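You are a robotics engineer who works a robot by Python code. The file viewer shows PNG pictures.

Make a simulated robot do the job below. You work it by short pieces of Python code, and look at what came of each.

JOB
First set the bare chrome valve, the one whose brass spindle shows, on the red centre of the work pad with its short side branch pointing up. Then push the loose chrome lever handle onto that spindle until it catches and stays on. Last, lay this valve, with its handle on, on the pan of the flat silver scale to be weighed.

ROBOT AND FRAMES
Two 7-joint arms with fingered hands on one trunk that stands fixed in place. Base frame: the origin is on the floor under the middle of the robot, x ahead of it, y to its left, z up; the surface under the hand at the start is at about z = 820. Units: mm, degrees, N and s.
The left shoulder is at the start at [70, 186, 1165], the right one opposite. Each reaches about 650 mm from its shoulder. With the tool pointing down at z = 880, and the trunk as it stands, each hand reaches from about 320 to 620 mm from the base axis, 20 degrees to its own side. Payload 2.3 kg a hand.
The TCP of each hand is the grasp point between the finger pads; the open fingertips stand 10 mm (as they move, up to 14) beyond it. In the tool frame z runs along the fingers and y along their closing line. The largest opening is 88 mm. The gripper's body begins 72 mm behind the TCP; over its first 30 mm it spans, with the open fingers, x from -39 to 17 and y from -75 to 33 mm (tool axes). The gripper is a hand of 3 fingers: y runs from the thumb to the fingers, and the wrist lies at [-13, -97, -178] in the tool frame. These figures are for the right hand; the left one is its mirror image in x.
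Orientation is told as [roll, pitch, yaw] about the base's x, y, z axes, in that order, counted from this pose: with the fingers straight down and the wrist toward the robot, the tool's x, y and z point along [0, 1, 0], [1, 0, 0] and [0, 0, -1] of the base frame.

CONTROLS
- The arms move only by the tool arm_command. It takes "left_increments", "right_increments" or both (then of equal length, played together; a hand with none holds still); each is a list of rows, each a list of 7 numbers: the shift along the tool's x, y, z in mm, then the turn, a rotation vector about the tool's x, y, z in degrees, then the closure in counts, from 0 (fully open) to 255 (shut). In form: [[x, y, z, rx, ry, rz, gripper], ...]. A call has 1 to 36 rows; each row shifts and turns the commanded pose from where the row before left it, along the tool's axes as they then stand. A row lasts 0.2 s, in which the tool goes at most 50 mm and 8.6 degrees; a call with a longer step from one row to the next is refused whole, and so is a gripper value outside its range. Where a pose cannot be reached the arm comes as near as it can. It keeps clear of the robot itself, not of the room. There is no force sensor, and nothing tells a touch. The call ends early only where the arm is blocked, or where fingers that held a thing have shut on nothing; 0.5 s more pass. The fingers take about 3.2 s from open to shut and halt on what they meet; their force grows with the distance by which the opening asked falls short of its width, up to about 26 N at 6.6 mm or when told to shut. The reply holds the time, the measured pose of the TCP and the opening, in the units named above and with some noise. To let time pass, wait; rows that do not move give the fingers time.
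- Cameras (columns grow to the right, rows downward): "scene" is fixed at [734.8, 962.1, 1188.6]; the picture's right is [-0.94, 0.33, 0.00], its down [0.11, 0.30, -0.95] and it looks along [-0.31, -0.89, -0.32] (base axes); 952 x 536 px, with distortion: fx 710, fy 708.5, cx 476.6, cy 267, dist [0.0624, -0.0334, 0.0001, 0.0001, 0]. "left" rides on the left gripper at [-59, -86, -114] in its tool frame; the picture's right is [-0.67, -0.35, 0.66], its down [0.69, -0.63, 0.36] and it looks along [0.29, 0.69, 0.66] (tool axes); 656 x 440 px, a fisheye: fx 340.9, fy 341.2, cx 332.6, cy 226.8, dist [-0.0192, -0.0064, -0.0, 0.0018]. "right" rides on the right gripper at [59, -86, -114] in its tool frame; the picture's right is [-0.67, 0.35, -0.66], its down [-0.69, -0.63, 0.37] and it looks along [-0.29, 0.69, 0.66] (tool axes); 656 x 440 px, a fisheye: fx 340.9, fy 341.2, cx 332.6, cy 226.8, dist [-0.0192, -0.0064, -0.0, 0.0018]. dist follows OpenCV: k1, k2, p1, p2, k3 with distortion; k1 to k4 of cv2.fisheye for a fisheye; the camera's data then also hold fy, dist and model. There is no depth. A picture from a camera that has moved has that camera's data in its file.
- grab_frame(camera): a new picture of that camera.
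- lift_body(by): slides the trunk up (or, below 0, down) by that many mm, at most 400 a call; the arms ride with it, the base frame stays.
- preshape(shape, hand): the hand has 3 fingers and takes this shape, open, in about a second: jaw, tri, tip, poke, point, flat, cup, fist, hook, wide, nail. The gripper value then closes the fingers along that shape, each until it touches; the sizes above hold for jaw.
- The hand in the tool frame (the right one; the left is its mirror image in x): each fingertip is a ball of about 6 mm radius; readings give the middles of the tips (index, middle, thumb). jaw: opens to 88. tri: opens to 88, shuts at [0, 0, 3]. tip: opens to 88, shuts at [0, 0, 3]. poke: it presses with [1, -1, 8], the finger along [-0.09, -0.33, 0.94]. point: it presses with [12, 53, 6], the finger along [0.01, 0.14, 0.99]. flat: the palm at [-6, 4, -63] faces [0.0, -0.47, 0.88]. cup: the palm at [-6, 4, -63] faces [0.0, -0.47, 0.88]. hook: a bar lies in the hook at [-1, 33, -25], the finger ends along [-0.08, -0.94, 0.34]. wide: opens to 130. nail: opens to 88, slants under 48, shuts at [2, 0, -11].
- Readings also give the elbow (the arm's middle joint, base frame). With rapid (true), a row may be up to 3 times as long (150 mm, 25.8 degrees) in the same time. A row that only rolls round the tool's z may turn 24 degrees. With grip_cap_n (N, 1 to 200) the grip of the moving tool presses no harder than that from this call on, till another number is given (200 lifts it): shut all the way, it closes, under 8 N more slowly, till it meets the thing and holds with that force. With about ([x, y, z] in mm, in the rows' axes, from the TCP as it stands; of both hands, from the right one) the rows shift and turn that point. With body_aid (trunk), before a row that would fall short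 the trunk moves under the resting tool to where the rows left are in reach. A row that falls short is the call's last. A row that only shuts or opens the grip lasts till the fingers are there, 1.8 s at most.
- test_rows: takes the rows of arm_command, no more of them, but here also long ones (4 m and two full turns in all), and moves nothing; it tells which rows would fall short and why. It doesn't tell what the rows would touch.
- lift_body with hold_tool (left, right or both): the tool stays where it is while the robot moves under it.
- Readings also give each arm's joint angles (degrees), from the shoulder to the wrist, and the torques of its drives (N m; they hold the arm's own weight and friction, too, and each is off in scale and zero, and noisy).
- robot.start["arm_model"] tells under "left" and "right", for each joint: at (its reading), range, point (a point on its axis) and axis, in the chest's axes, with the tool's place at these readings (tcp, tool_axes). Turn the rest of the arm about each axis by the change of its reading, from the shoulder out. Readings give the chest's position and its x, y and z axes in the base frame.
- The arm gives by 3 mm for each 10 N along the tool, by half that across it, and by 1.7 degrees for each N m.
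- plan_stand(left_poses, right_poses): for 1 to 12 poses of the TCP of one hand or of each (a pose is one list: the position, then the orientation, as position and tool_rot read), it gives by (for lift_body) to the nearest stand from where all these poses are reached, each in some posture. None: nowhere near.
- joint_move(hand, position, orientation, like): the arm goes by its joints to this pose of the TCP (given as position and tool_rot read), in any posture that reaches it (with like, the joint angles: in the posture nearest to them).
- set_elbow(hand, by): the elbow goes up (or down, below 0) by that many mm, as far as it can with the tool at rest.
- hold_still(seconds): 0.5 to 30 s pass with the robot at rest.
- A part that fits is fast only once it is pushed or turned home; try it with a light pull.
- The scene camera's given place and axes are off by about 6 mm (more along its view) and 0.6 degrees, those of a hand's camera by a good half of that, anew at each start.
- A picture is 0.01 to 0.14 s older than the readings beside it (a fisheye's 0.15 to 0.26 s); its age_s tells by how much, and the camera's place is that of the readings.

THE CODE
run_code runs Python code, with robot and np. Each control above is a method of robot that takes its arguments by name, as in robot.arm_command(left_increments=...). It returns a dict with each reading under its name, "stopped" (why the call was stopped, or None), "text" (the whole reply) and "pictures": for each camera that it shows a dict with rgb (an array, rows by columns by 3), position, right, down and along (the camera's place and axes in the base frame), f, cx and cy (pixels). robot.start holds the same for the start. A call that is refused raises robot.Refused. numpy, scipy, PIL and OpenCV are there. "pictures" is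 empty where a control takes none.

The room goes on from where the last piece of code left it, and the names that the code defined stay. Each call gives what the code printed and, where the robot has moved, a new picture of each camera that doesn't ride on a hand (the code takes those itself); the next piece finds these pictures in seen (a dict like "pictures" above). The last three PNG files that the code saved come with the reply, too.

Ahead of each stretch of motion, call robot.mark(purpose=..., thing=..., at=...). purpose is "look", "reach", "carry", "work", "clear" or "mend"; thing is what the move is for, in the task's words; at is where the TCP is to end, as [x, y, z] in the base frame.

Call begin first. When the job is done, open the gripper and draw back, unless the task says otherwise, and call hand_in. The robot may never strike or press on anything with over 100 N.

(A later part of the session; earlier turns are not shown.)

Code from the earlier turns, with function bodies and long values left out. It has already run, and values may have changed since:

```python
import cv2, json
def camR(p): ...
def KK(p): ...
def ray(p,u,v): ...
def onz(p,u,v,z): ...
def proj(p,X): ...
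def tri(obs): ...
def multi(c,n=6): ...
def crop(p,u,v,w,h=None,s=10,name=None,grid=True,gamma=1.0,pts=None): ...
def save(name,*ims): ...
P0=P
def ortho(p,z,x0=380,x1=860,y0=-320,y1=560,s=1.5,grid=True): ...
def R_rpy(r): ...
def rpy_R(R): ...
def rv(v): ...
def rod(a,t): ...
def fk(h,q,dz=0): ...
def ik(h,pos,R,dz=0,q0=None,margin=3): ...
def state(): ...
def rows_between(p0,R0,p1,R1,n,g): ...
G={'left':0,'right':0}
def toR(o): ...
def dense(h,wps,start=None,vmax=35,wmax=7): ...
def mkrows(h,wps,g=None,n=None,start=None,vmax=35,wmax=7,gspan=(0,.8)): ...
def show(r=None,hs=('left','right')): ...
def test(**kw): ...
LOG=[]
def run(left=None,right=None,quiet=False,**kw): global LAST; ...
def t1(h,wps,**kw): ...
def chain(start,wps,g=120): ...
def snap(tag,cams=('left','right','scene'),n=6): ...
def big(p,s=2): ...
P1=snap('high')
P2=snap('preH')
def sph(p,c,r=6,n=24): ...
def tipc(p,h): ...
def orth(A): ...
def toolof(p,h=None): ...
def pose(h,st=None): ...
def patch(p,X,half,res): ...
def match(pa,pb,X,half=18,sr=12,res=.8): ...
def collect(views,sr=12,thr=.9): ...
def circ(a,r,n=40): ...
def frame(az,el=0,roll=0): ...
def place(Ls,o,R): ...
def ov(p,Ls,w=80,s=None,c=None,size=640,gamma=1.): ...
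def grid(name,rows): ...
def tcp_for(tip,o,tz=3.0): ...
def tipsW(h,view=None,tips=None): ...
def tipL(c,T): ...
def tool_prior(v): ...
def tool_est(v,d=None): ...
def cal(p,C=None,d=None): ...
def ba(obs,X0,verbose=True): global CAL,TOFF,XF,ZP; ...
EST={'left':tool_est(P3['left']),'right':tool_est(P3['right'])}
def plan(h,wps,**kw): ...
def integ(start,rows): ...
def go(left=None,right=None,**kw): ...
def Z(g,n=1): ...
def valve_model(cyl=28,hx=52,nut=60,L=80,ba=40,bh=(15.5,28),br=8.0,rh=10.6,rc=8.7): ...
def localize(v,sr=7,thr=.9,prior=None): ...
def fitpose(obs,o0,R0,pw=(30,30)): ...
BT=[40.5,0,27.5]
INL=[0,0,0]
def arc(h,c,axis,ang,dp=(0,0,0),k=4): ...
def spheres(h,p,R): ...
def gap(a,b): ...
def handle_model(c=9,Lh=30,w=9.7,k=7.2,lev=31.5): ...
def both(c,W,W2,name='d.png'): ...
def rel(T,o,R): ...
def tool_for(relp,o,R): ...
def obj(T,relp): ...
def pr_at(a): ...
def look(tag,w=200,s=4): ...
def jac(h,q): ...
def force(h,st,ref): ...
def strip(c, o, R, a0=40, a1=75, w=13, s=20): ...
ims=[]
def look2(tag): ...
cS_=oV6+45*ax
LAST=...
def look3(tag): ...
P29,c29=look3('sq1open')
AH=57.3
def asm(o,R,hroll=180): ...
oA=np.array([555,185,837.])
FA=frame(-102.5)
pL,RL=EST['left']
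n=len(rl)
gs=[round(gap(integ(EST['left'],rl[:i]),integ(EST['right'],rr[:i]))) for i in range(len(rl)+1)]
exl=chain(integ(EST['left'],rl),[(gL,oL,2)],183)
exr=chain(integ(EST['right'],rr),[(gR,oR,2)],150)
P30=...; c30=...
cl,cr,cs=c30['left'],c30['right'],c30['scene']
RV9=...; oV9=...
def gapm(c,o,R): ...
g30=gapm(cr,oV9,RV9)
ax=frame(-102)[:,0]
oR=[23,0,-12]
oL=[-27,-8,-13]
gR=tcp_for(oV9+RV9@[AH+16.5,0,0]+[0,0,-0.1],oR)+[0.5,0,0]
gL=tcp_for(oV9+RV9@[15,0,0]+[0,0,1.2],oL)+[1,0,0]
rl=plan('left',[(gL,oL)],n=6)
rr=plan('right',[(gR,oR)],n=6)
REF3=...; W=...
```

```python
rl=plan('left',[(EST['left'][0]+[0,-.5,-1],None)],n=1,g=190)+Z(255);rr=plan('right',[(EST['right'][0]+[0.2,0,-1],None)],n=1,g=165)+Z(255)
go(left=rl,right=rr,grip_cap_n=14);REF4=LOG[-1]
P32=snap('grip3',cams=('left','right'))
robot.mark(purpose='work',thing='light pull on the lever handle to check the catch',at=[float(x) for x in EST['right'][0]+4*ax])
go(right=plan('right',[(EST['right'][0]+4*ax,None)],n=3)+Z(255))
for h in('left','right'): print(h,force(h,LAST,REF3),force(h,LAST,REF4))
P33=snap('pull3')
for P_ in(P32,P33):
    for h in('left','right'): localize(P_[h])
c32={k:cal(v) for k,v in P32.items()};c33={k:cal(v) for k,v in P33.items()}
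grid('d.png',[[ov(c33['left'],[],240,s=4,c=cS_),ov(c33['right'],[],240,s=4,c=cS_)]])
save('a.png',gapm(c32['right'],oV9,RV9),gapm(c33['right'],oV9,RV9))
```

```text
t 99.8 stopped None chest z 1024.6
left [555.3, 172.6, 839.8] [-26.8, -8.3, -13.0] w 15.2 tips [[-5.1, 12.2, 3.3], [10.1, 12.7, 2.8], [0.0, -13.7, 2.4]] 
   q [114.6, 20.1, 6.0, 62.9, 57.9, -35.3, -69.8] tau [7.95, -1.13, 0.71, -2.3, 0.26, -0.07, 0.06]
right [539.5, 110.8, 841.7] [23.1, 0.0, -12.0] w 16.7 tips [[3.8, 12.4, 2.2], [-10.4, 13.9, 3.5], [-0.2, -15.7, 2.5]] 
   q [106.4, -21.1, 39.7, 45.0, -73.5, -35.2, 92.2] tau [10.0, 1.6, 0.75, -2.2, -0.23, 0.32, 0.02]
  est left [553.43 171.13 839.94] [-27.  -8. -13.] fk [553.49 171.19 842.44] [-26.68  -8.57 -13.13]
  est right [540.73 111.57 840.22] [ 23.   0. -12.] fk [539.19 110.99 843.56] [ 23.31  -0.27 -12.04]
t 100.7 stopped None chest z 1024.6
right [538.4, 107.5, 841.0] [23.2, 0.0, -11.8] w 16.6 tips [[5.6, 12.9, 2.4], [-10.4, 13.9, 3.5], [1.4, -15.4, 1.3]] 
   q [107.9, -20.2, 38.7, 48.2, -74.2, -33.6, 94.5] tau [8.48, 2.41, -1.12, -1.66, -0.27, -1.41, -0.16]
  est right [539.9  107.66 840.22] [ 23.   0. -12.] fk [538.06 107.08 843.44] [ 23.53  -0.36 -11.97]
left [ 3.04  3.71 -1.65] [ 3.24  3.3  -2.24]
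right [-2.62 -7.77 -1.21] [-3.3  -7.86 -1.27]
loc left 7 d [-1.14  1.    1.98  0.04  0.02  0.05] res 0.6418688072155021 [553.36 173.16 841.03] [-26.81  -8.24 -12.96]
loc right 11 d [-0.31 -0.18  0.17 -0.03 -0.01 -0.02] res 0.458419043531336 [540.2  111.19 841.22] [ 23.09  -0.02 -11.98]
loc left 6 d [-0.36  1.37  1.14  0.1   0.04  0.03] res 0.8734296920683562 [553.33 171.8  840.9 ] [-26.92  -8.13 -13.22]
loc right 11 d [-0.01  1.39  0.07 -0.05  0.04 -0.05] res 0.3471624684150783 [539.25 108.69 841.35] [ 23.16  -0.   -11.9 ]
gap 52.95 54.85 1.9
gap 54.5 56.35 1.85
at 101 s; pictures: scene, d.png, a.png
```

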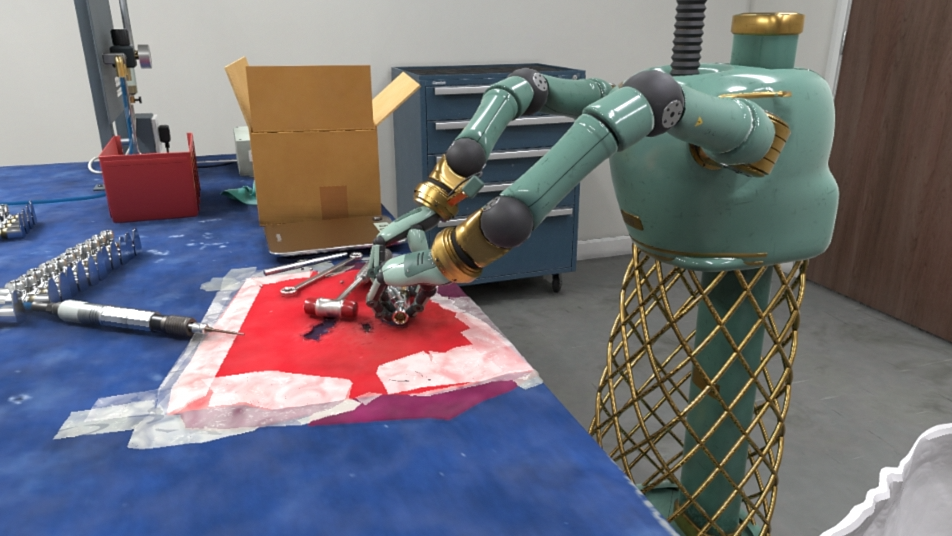

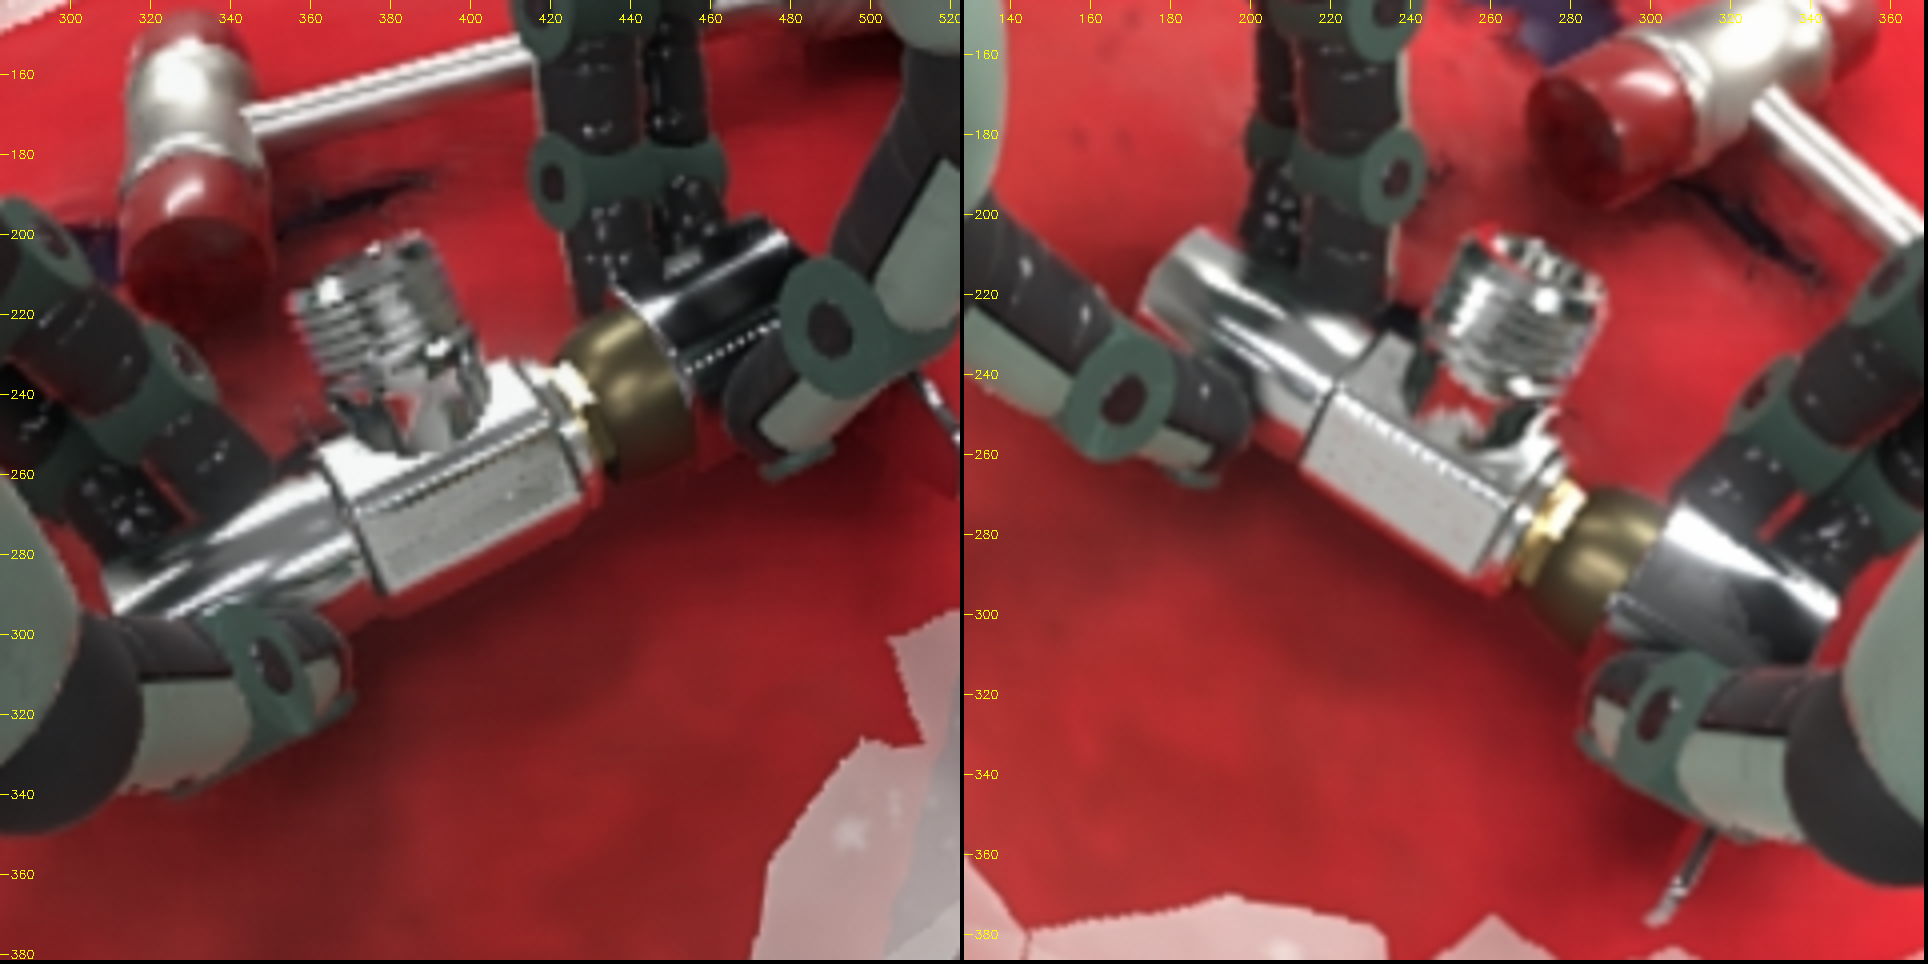

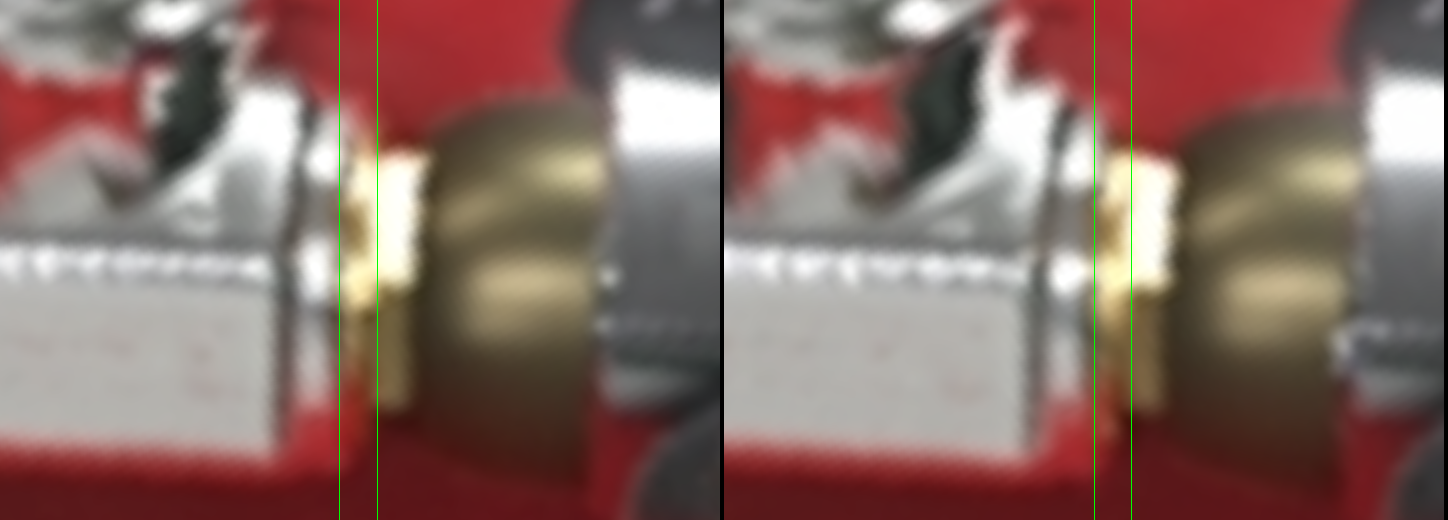

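```python
cR0,cR1,cR2,cS=cal(P0['right']),cal(P1['right']),cal(P2['right']),cal(P0['scene'])
grid('a.png',[[crop(cR1,380,380,160,70,s=8)],[crop(cR0,300,410,100,56,s=8),crop(cR2,450,345,80,50,s=8)]])
print('button',tri([(cR0,322.5,425.5),(cR1,417.3,385.3),(cS,376.5,217.7)]))
print('disp',tri([(cR0,313.5,411.7),(cR1,398,376.5),(cS,372.7,222.5)]))
print('disp',tri([(cR0,308,425.3),(cR1,399,393),(cS,386,221.3),(cR2,468,352.5)]))
print('box corner',tri([(cR1,445,402),(cS,382,222)]))
save('b.png',ortho(cR1,842,420,720,-340,-60,s=3),ortho(cR0,842,420,720,-340,-60,s=3))
```

```text
button (array([ 493.29, -252.61,  841.61]), [0.8415517571004343, 0.5768830594199753, 1.1905118543682351])
disp (array([ 505.19, -227.68,  840.56]), [0.45969330802288694, 0.858329606067384, 1.3081167859243608])
disp (array([ 481.89, -227.68,  840.66]), [0.26891862637021385, 0.8778495453664694, 0.8820659072894484, 1.348506314532082])
box corner (array([ 474.34, -306.67,  818.08]), [0.6497931741915371, 0.6497931741915252])
at 101 s; pictures: a.png, b.png
```

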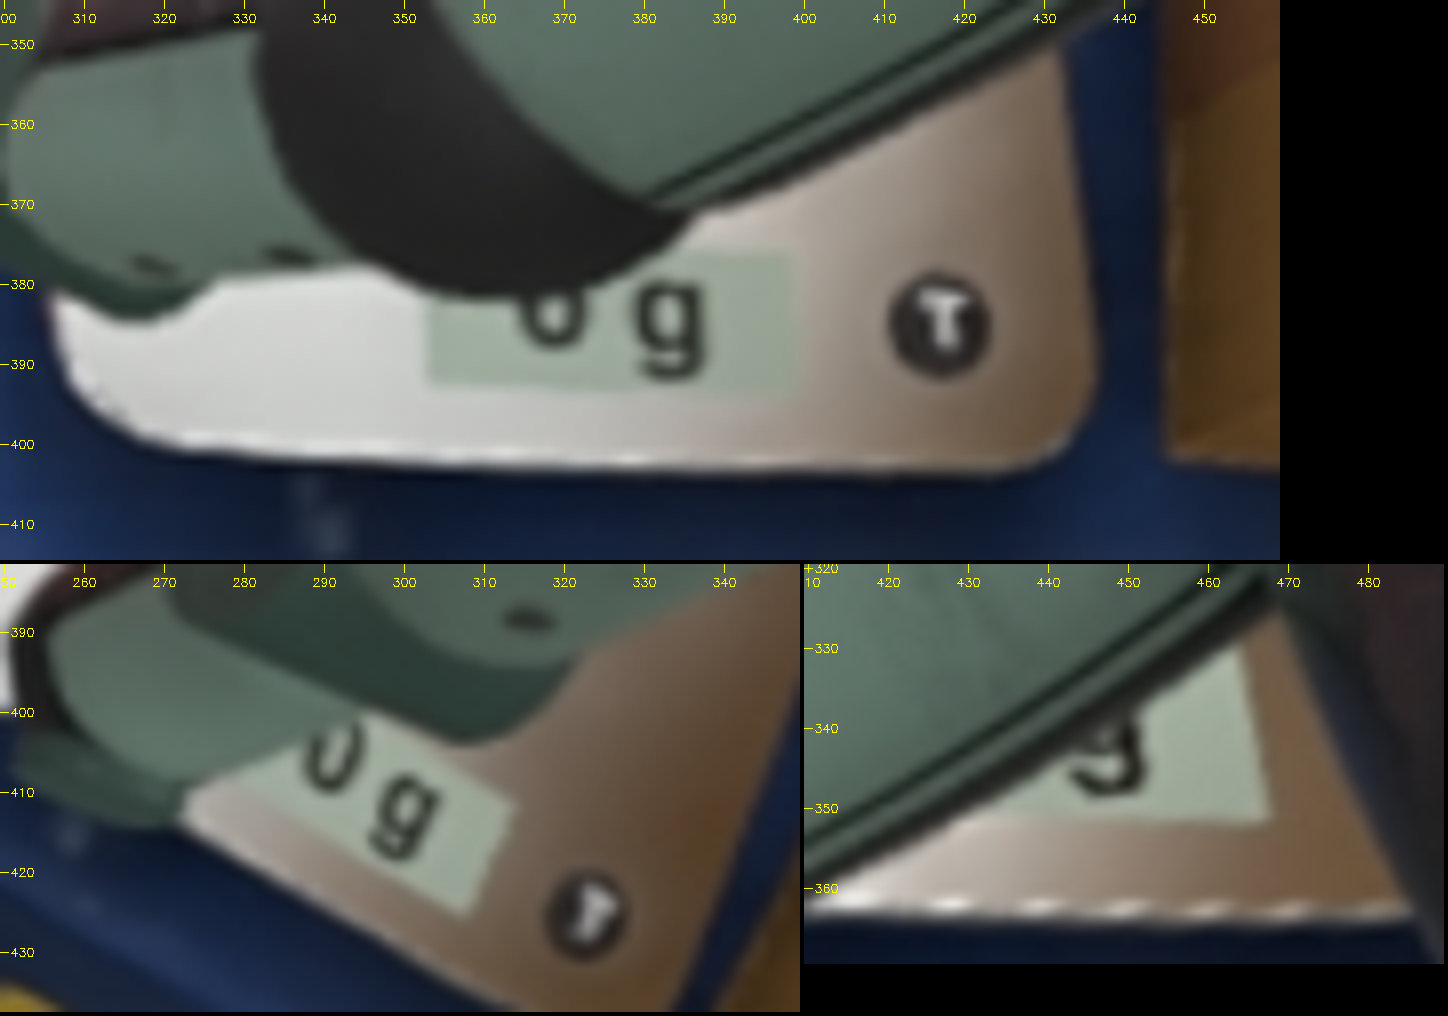

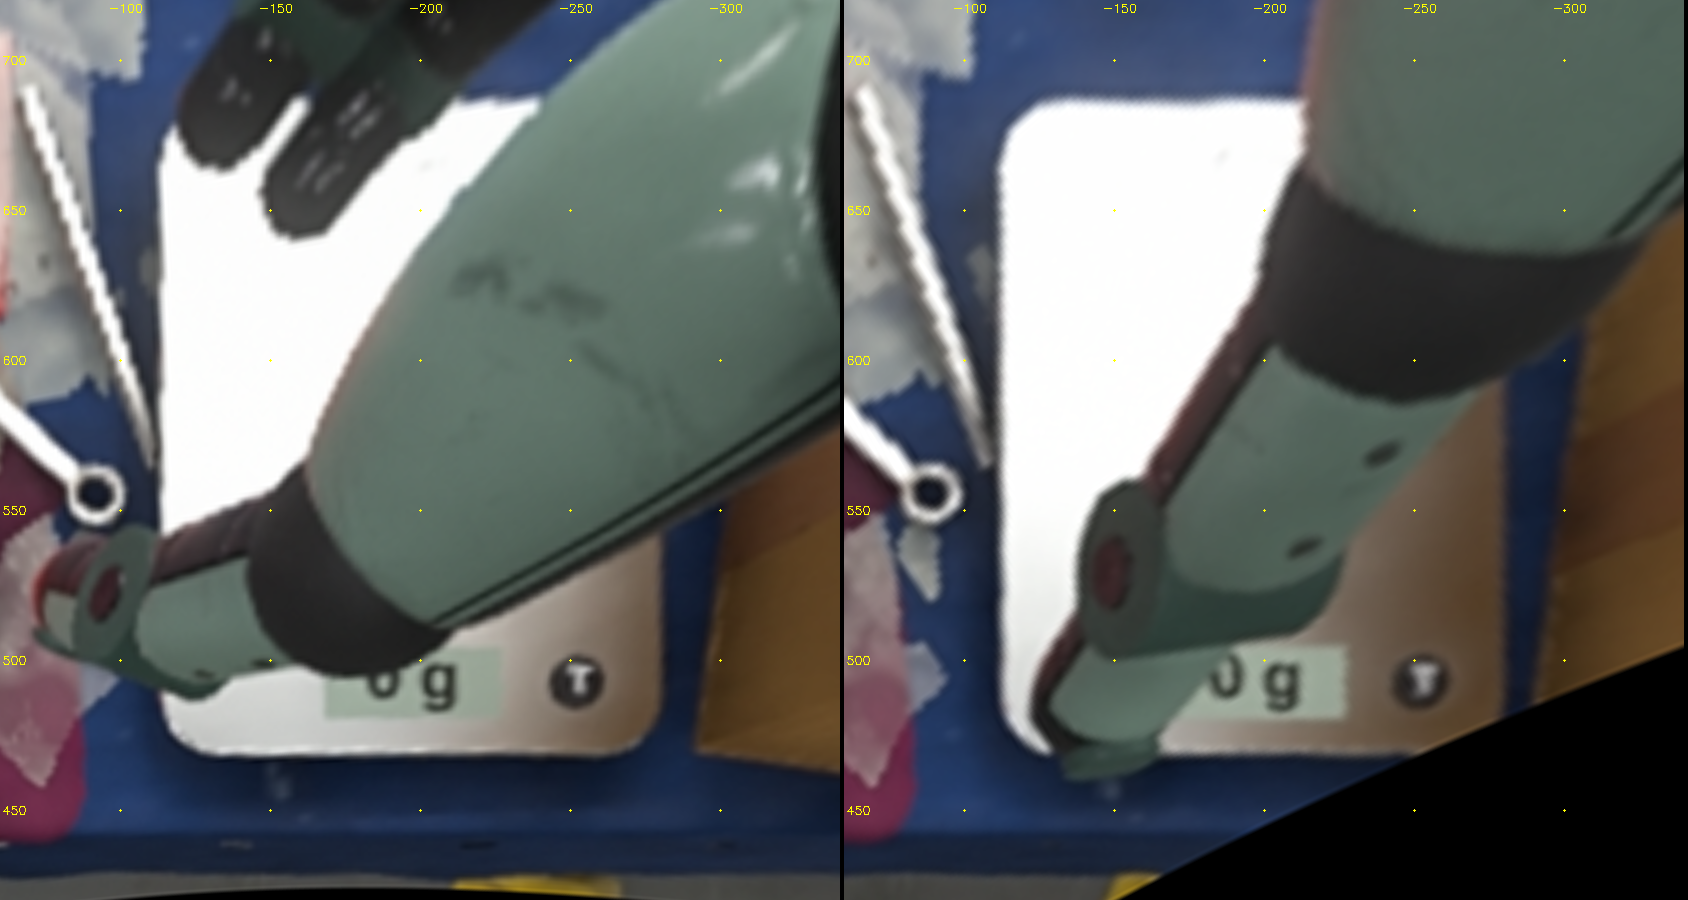

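```python
import inspect
print(EST,G)
V=snap('s53')
print({k:v for k,v in LAST.items() if k not in('pictures','text')})
```

```text
{'left': (array([553.43, 171.13, 839.94]), array([[ 0.26,  0.96,  0.02],
       [ 0.85, -0.22, -0.47],
       [-0.45,  0.14, -0.88]])), 'right': (array([539.9 , 107.66, 840.22]), array([[ 0.19,  0.98,  0.08],
       [ 0.9 , -0.21,  0.38],
       [ 0.39, -0.  , -0.92]]))} {'left': 255, 'right': 255}
{'stopped': None, 't': 100.7, 'left_position': [554.9, 170.5, 839.0], 'left_tool_rot': [-27.0, -8.1, -13.3], 'left_width': 14.8, 'left_shape': 'wide', 'left_fingertips': [[-5.1, 12.2, 3.3], [8.9, 12.6, 2.9], [-0.7, -14.1, 1.7]], 'left_joint angles': [114.6, 20.0, 6.1, 63.0, 58.0, -35.3, -69.8], 'left_joint torques': [7.44, 0.69, -0.52, -2.9, 0.18, 0.94, -0.08], 'left_elbow': [275.3, 262.3, 1091.2], 'right_position': [538.4, 107.5, 841.0], 'right_tool_rot': [23.2, 0.0, -11.8], 'right_width': 16.6, 'right_shape': 'jaw', 'right_fingertips': [[5.6, 12.9, 2.4], [-10.4, 13.9, 3.5], [1.4, -15.4, 1.3]], 'right_joint angles': [107.9, -20.2, 38.7, 48.2, -74.2, -33.6, 94.5], 'right_joint torques': [8.48, 2.41, -1.12, -1.66, -0.27, -1.41, -0.16], 'right_elbow': [274.6, -91.4, 1070.0], "right joints allow a turn about the tool's z of": [10.0, -30.0], 'trunk travel left (down, up)': [-583.0, 257.0], 'chest position': [6.3, 2.6, 1024.6], 'chest axes': [[1.0, 0.0001, -0.0062], [-0.0001, 1.0, -0.0027], [0.0062, 0.0027, 1.0]]}
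at 101 s; pictures: none, as the robot has not moved
```

```python
save('a.png',cv2.resize(V['scene']['rgb'],None,fx=1.6,fy=1.6,interpolation=cv2.INTER_CUBIC))
save('b.png',cv2.resize(V['left']['rgb'],None,fx=1.5,fy=1.5),cv2.resize(V['right']['rgb'],None,fx=1.5,fy=1.5))
```

```text
at 101 s; pictures: a.png, b.png
```

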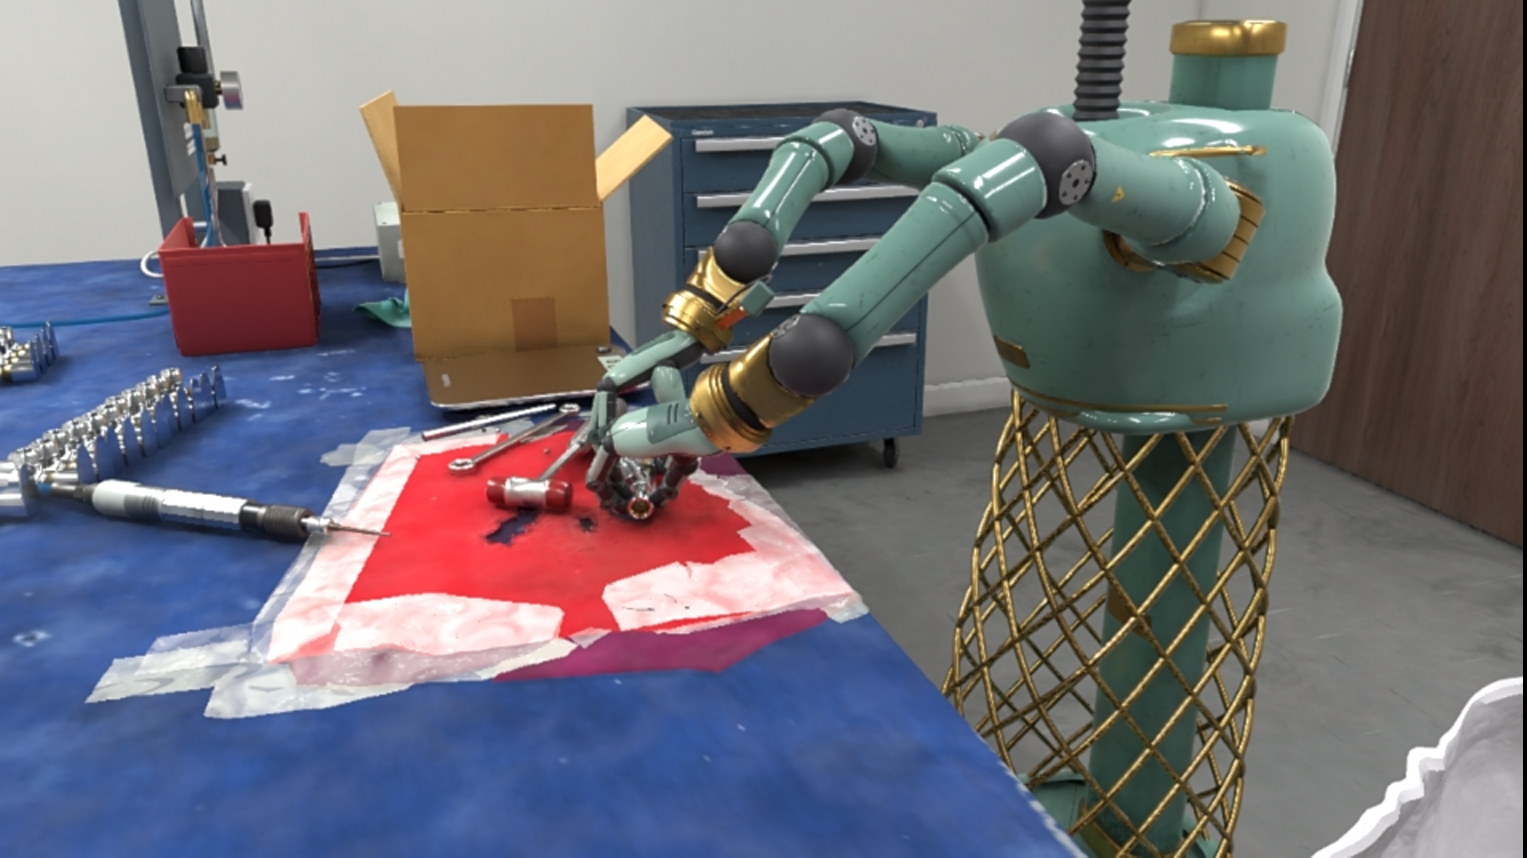

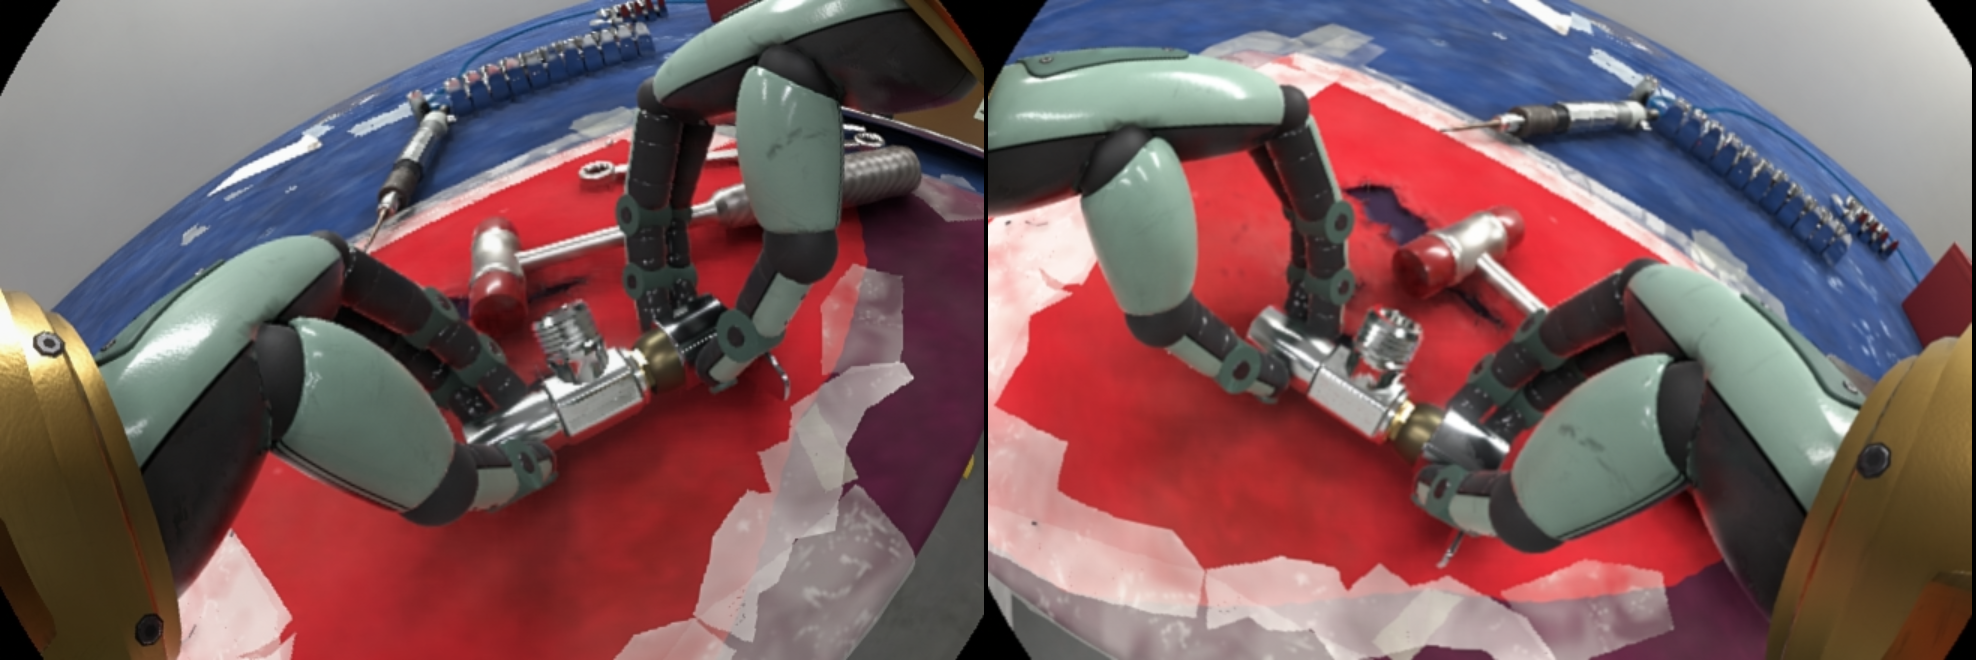

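```python
ax=frame(-102)[:,0]
pR,RR=EST['right'];pL,RL=EST['left']
pR1=pR-3*ax
rowsL=plan('left',[(pL+[0,12,24],None),([520,250,925],[-25,-5,-5])],g=183)
rowsL=[r[:6]+[183] for r in rowsL]
print(len(rowsL));test(left=rowsL)
s=EST['left']
for r in rowsL:
    s=integ(s,[r]);print(s[0],round(gap(s,(pR1,RR)),1))
for tgt,yaw in (([560,-200,870],-50),([560,-200,870],-40),([560,-205,870],-60)):
    rows=mkrows('right',[(pR1+[0,0,12],None),([535,80,885],[23,0,-15]),([545,-100,888],[23,0,(yaw-12)/2-8]),(tgt,[23,0,yaw]),(np.array(tgt)-[0,0,16],None)],start=(pR1,RR))
    print(len(rows));test(right=rows)
    q,e=ik('right',np.array(tgt)-[0,0,16],R_rpy([23,0,yaw]),-140,LAST['right_joint angles']);print(q,e);print(fk('right',q,-140)[2])
```

```text
6
every row is in reach
left fingertips at the last pose, as now bent (base frame): [[533.0, 242.0, 925.0], [535.0, 255.0, 919.0], [507.0, 248.0, 922.0]]
[553.43 175.28 849.55] 19.4
[553.33 185.72 867.67] 31.0
[547.64 205.18 891.53] 54.3
[535.61 226.76 910.84] 78.3
[525.47 242.09 920.85] 93.9
[520. 250. 925.] 100.1
13
every row is in reach
right fingertips at the last pose, as now bent (base frame): [[572.0, -210.0, 852.0], [561.0, -219.0, 846.0], [550.0, -191.0, 851.0]]
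[126.99   6.79   9.86  82.35 -85.34 -24.48 129.1 ] 0.0009145153677920082
[[  74.07 -130.01 1023.15]
 [  74.02 -183.71 1023.08]
 [ 128.51 -191.88 1064.12]
 [ 269.49 -206.99 1141.99]
 [ 333.66 -199.82 1111.5 ]
 [ 435.51 -177.88 1012.68]
 [ 469.97 -192.26  972.28]]
13
every row is in reach
right fingertips at the last pose, as now bent (base frame): [[572.0, -208.0, 852.0], [563.0, -219.0, 846.0], [548.0, -192.0, 851.0]]
[126.59  14.87  14.34  83.07 -92.44 -21.07 120.26] 0.001004709622760671
[[  74.07 -130.01 1023.15]
 [  74.02 -183.71 1023.08]
 [ 127.34 -201.38 1062.65]
 [ 266.02 -237.03 1137.89]
 [ 330.52 -229.52 1108.18]
 [ 433.57 -199.83 1012.68]
 [ 469.99 -208.01  972.28]]
13
every row is in reach
right fingertips at the last pose, as now bent (base frame): [[571.0, -217.0, 852.0], [559.0, -224.0, 846.0], [553.0, -194.0, 851.0]]
[125.93   2.17   8.43  79.44 -76.96 -30.61 132.51] 0.0007033559190657998
[[  74.07 -130.01 1023.15]
 [  74.02 -183.71 1023.08]
 [ 129.62 -186.36 1063.36]
 [ 272.61 -189.13 1138.93]
 [ 337.35 -181.28 1109.84]
 [ 441.24 -161.6  1012.67]
 [ 472.68 -181.74  972.28]]
at 101 s; pictures: scene
```

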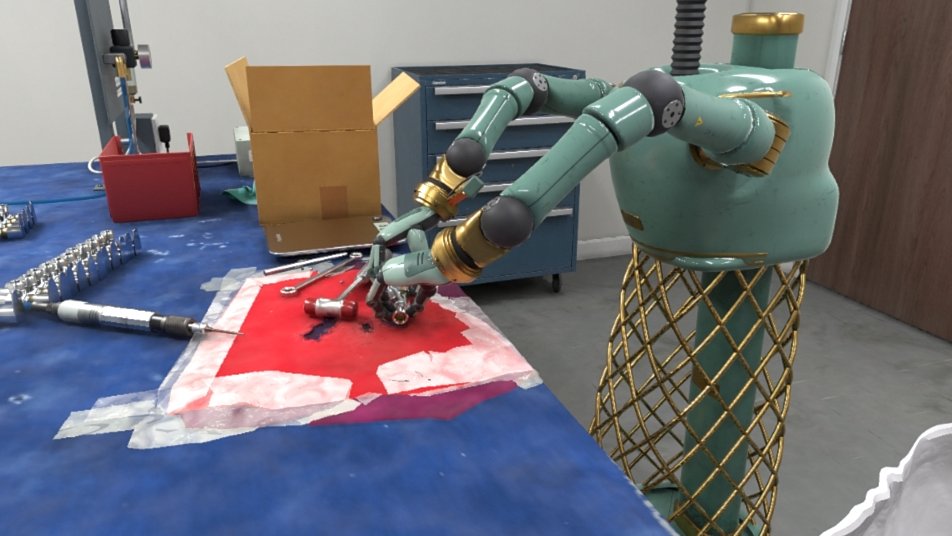

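```python
robot.mark(purpose='clear',thing='chrome valve',at=[520.,250.,925.])
Lr=chain(EST['left'],[(pL+[0,0,0.5],RL,1)],255)+Z(183,1)
rowsL=mkrows('left',[(pL+[0,12,24],None),([520,250,925],[-25,-5,-5])],start=(pL+[0,0,.5],RL),n=7)
Lr+=[r[:6]+[183] for r in rowsL]
Rr=chain(EST['right'],[(pR1,RR,1)],255)+Z(255,len(Lr)-1)
r=go(left=Lr,right=Rr)
V2=snap('s55')
save('b.png',cv2.resize(V2['left']['rgb'],None,fx=1.5,fy=1.5),cv2.resize(V2['right']['rgb'],None,fx=1.5,fy=1.5))
save('c.png',crop(V['right'],270,280,220,s=4),crop(V2['right'],270,280,220,s=4))
```

```text
t 104.5 stopped None chest z 1026.0
left [522.8, 250.0, 923.8] [-24.9, -5.1, -4.9] w 35.6 tips [[-5.4, 24.0, 3.6], [8.5, 23.3, 4.3], [0.7, -25.2, 2.1]] 
   q [135.8, 21.8, -11.5, 72.8, 51.6, -42.2, -57.3] tau [6.42, -2.3, 0.56, -2.33, 0.34, 0.02, 0.06]
right [540.8, 109.6, 839.5] [23.1, 0.0, -12.0] w 16.1 tips [[4.3, 13.1, 3.5], [-10.4, 13.9, 3.5], [-1.3, -15.2, 2.3]] 
   q [106.6, -20.7, 39.0, 46.1, -73.7, -34.3, 93.0] tau [8.99, 1.37, 0.36, -1.62, -0.2, -0.02, -0.02]
  est left [520. 250. 925.] [-25.  -5.  -5.] fk [521.47 249.1  925.49] [-24.79  -5.22  -5.03]
  est right [540.52 110.6  840.22] [ 23.   0. -12.] fk [539.26 108.44 842.4 ] [ 23.36  -0.22 -12.01]
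at 105 s; pictures: scene, b.png, c.png
```

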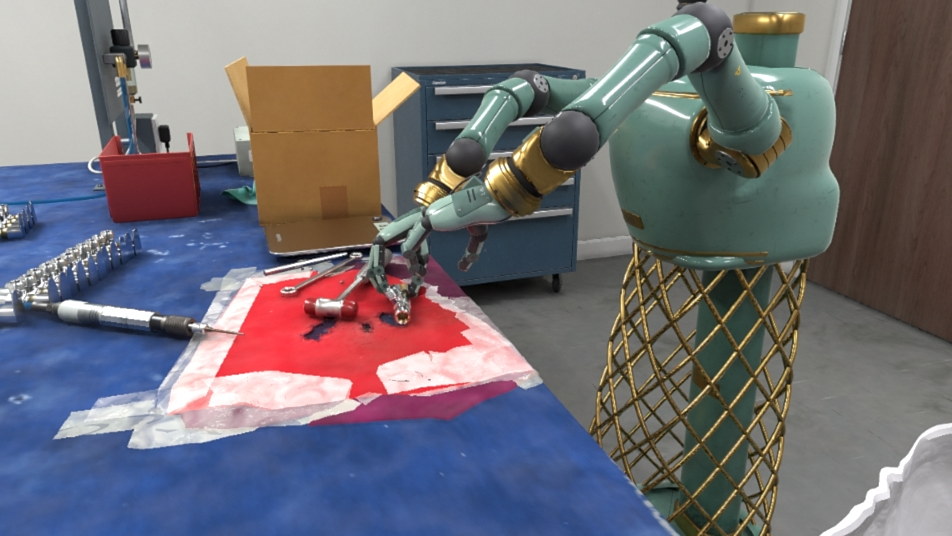

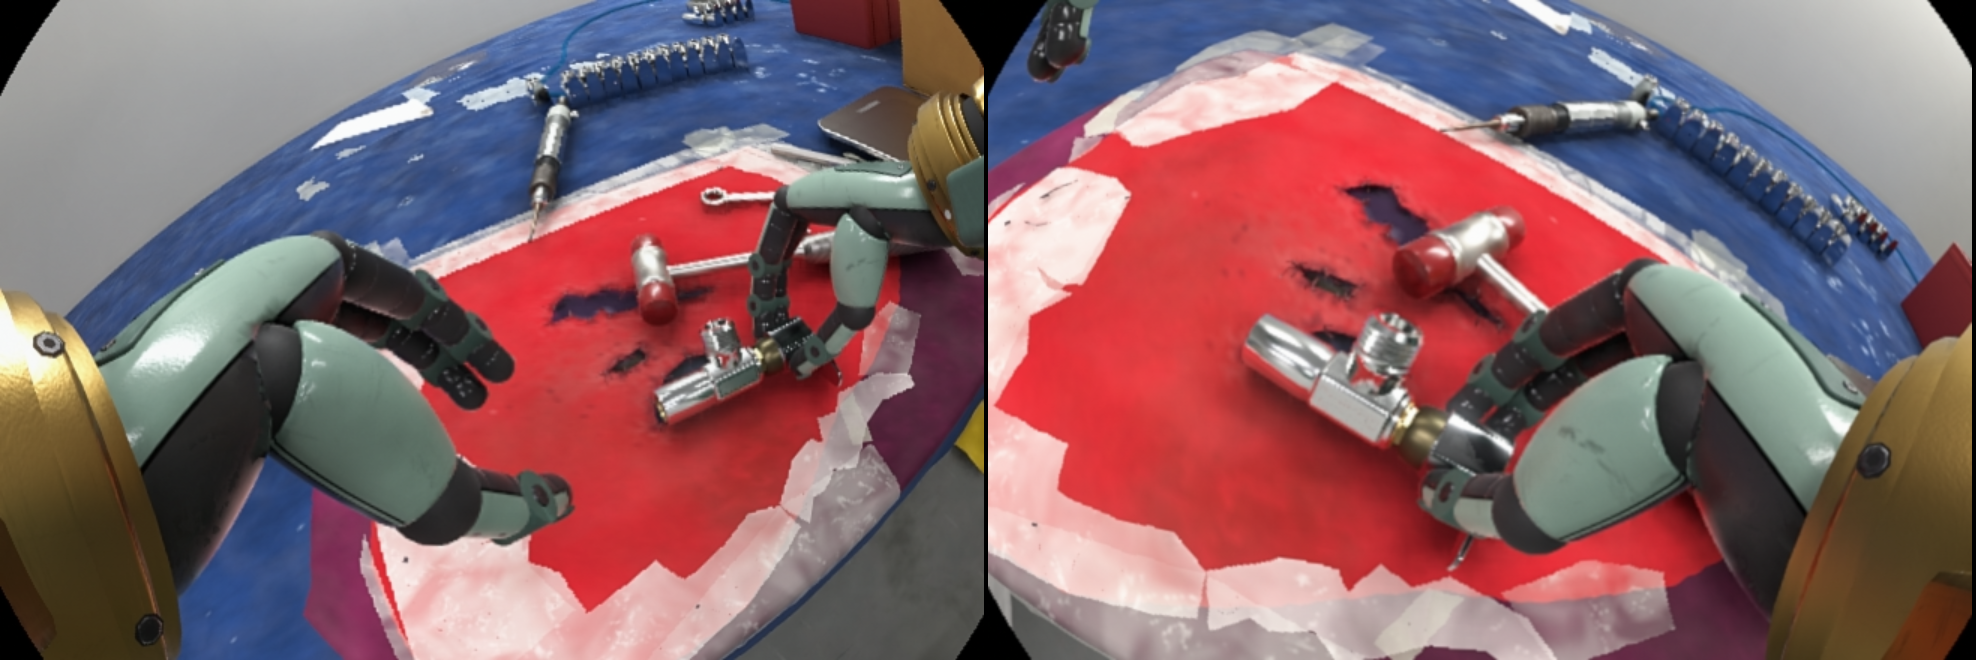

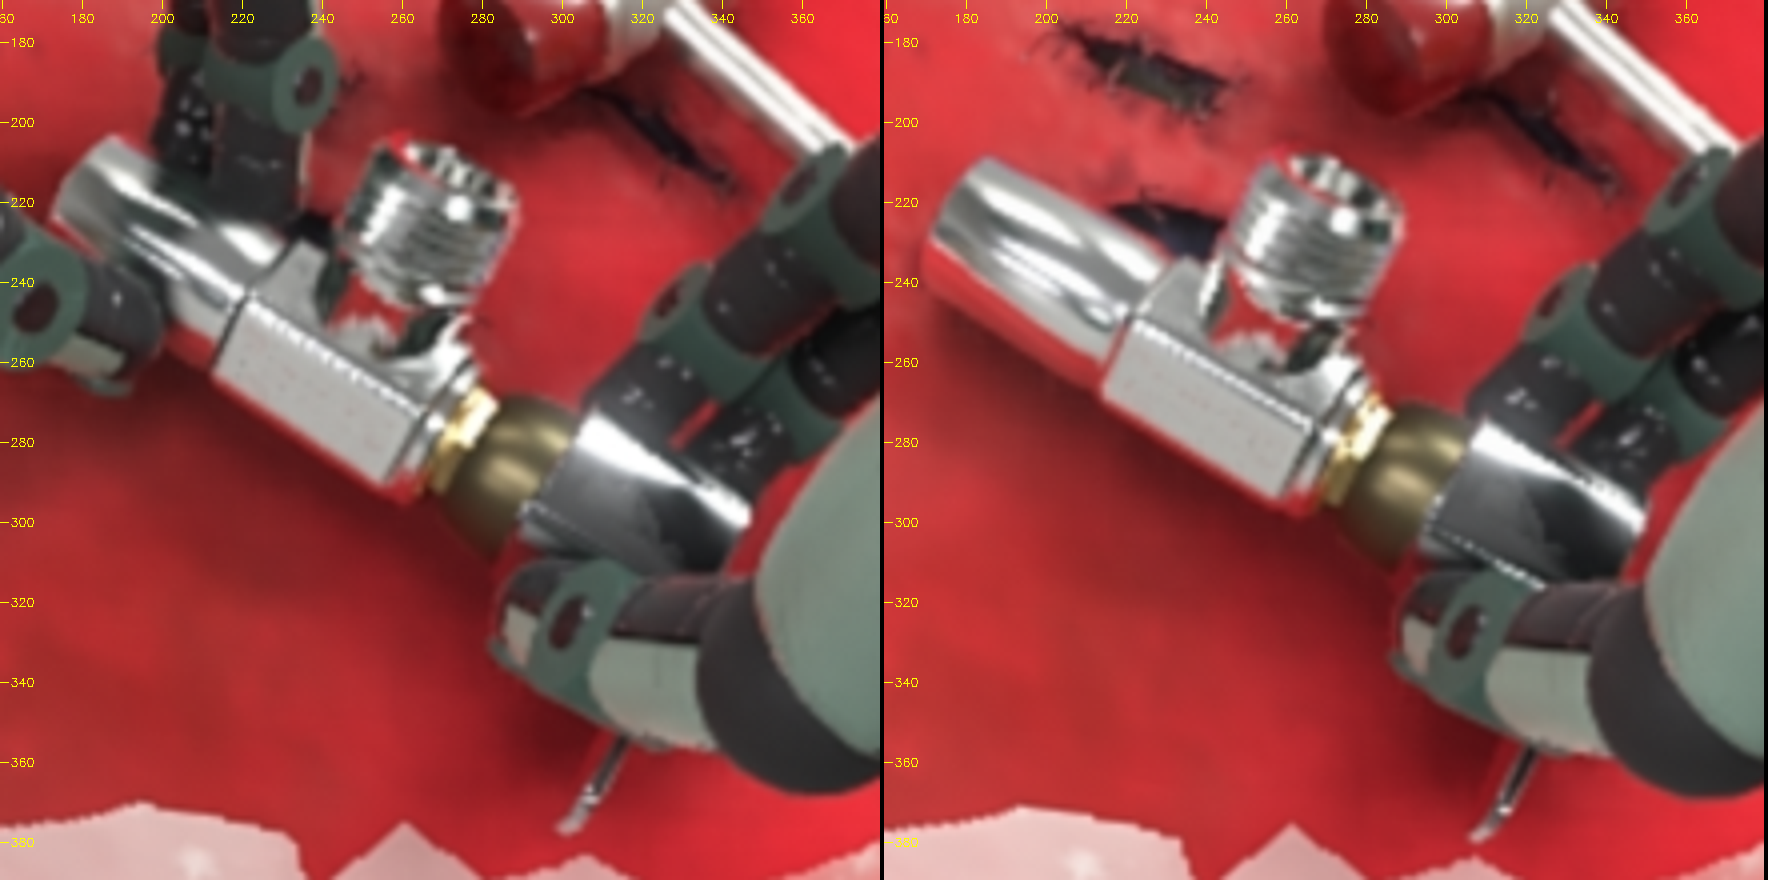

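```python
robot.mark(purpose='carry',thing='valve with its handle on',at=[560.,-200.,854.5])
p=EST['right'][0]
r=go(right=plan('right',[(p+[-1,-2,14],None)],n=3))
V3=snap('s56')
save('b.png',crop(V2['left'],490,245,180,s=5),crop(V3['left'],490,245,180,s=5))
save('c.png',crop(V2['right'],270,280,220,s=4),crop(V3['right'],270,280,220,s=4))
```

```text
t 105.6 stopped None chest z 1025.1
right [539.9, 107.1, 854.5] [23.0, 0.0, -12.1] w 16.2 tips [[4.3, 13.1, 3.5], [-10.4, 13.9, 3.5], [0.2, -14.0, 2.3]] 
   q [109.5, -19.8, 40.1, 48.2, -72.5, -35.3, 92.4] tau [9.92, 1.94, 1.25, -2.63, -0.18, 0.37, 0.04]
  est right [539.52 108.6  854.22] [ 23.   0. -12.] fk [537.68 107.01 855.7 ] [ 23.28  -0.19 -12.05]
at 106 s; pictures: scene, b.png, c.png
```

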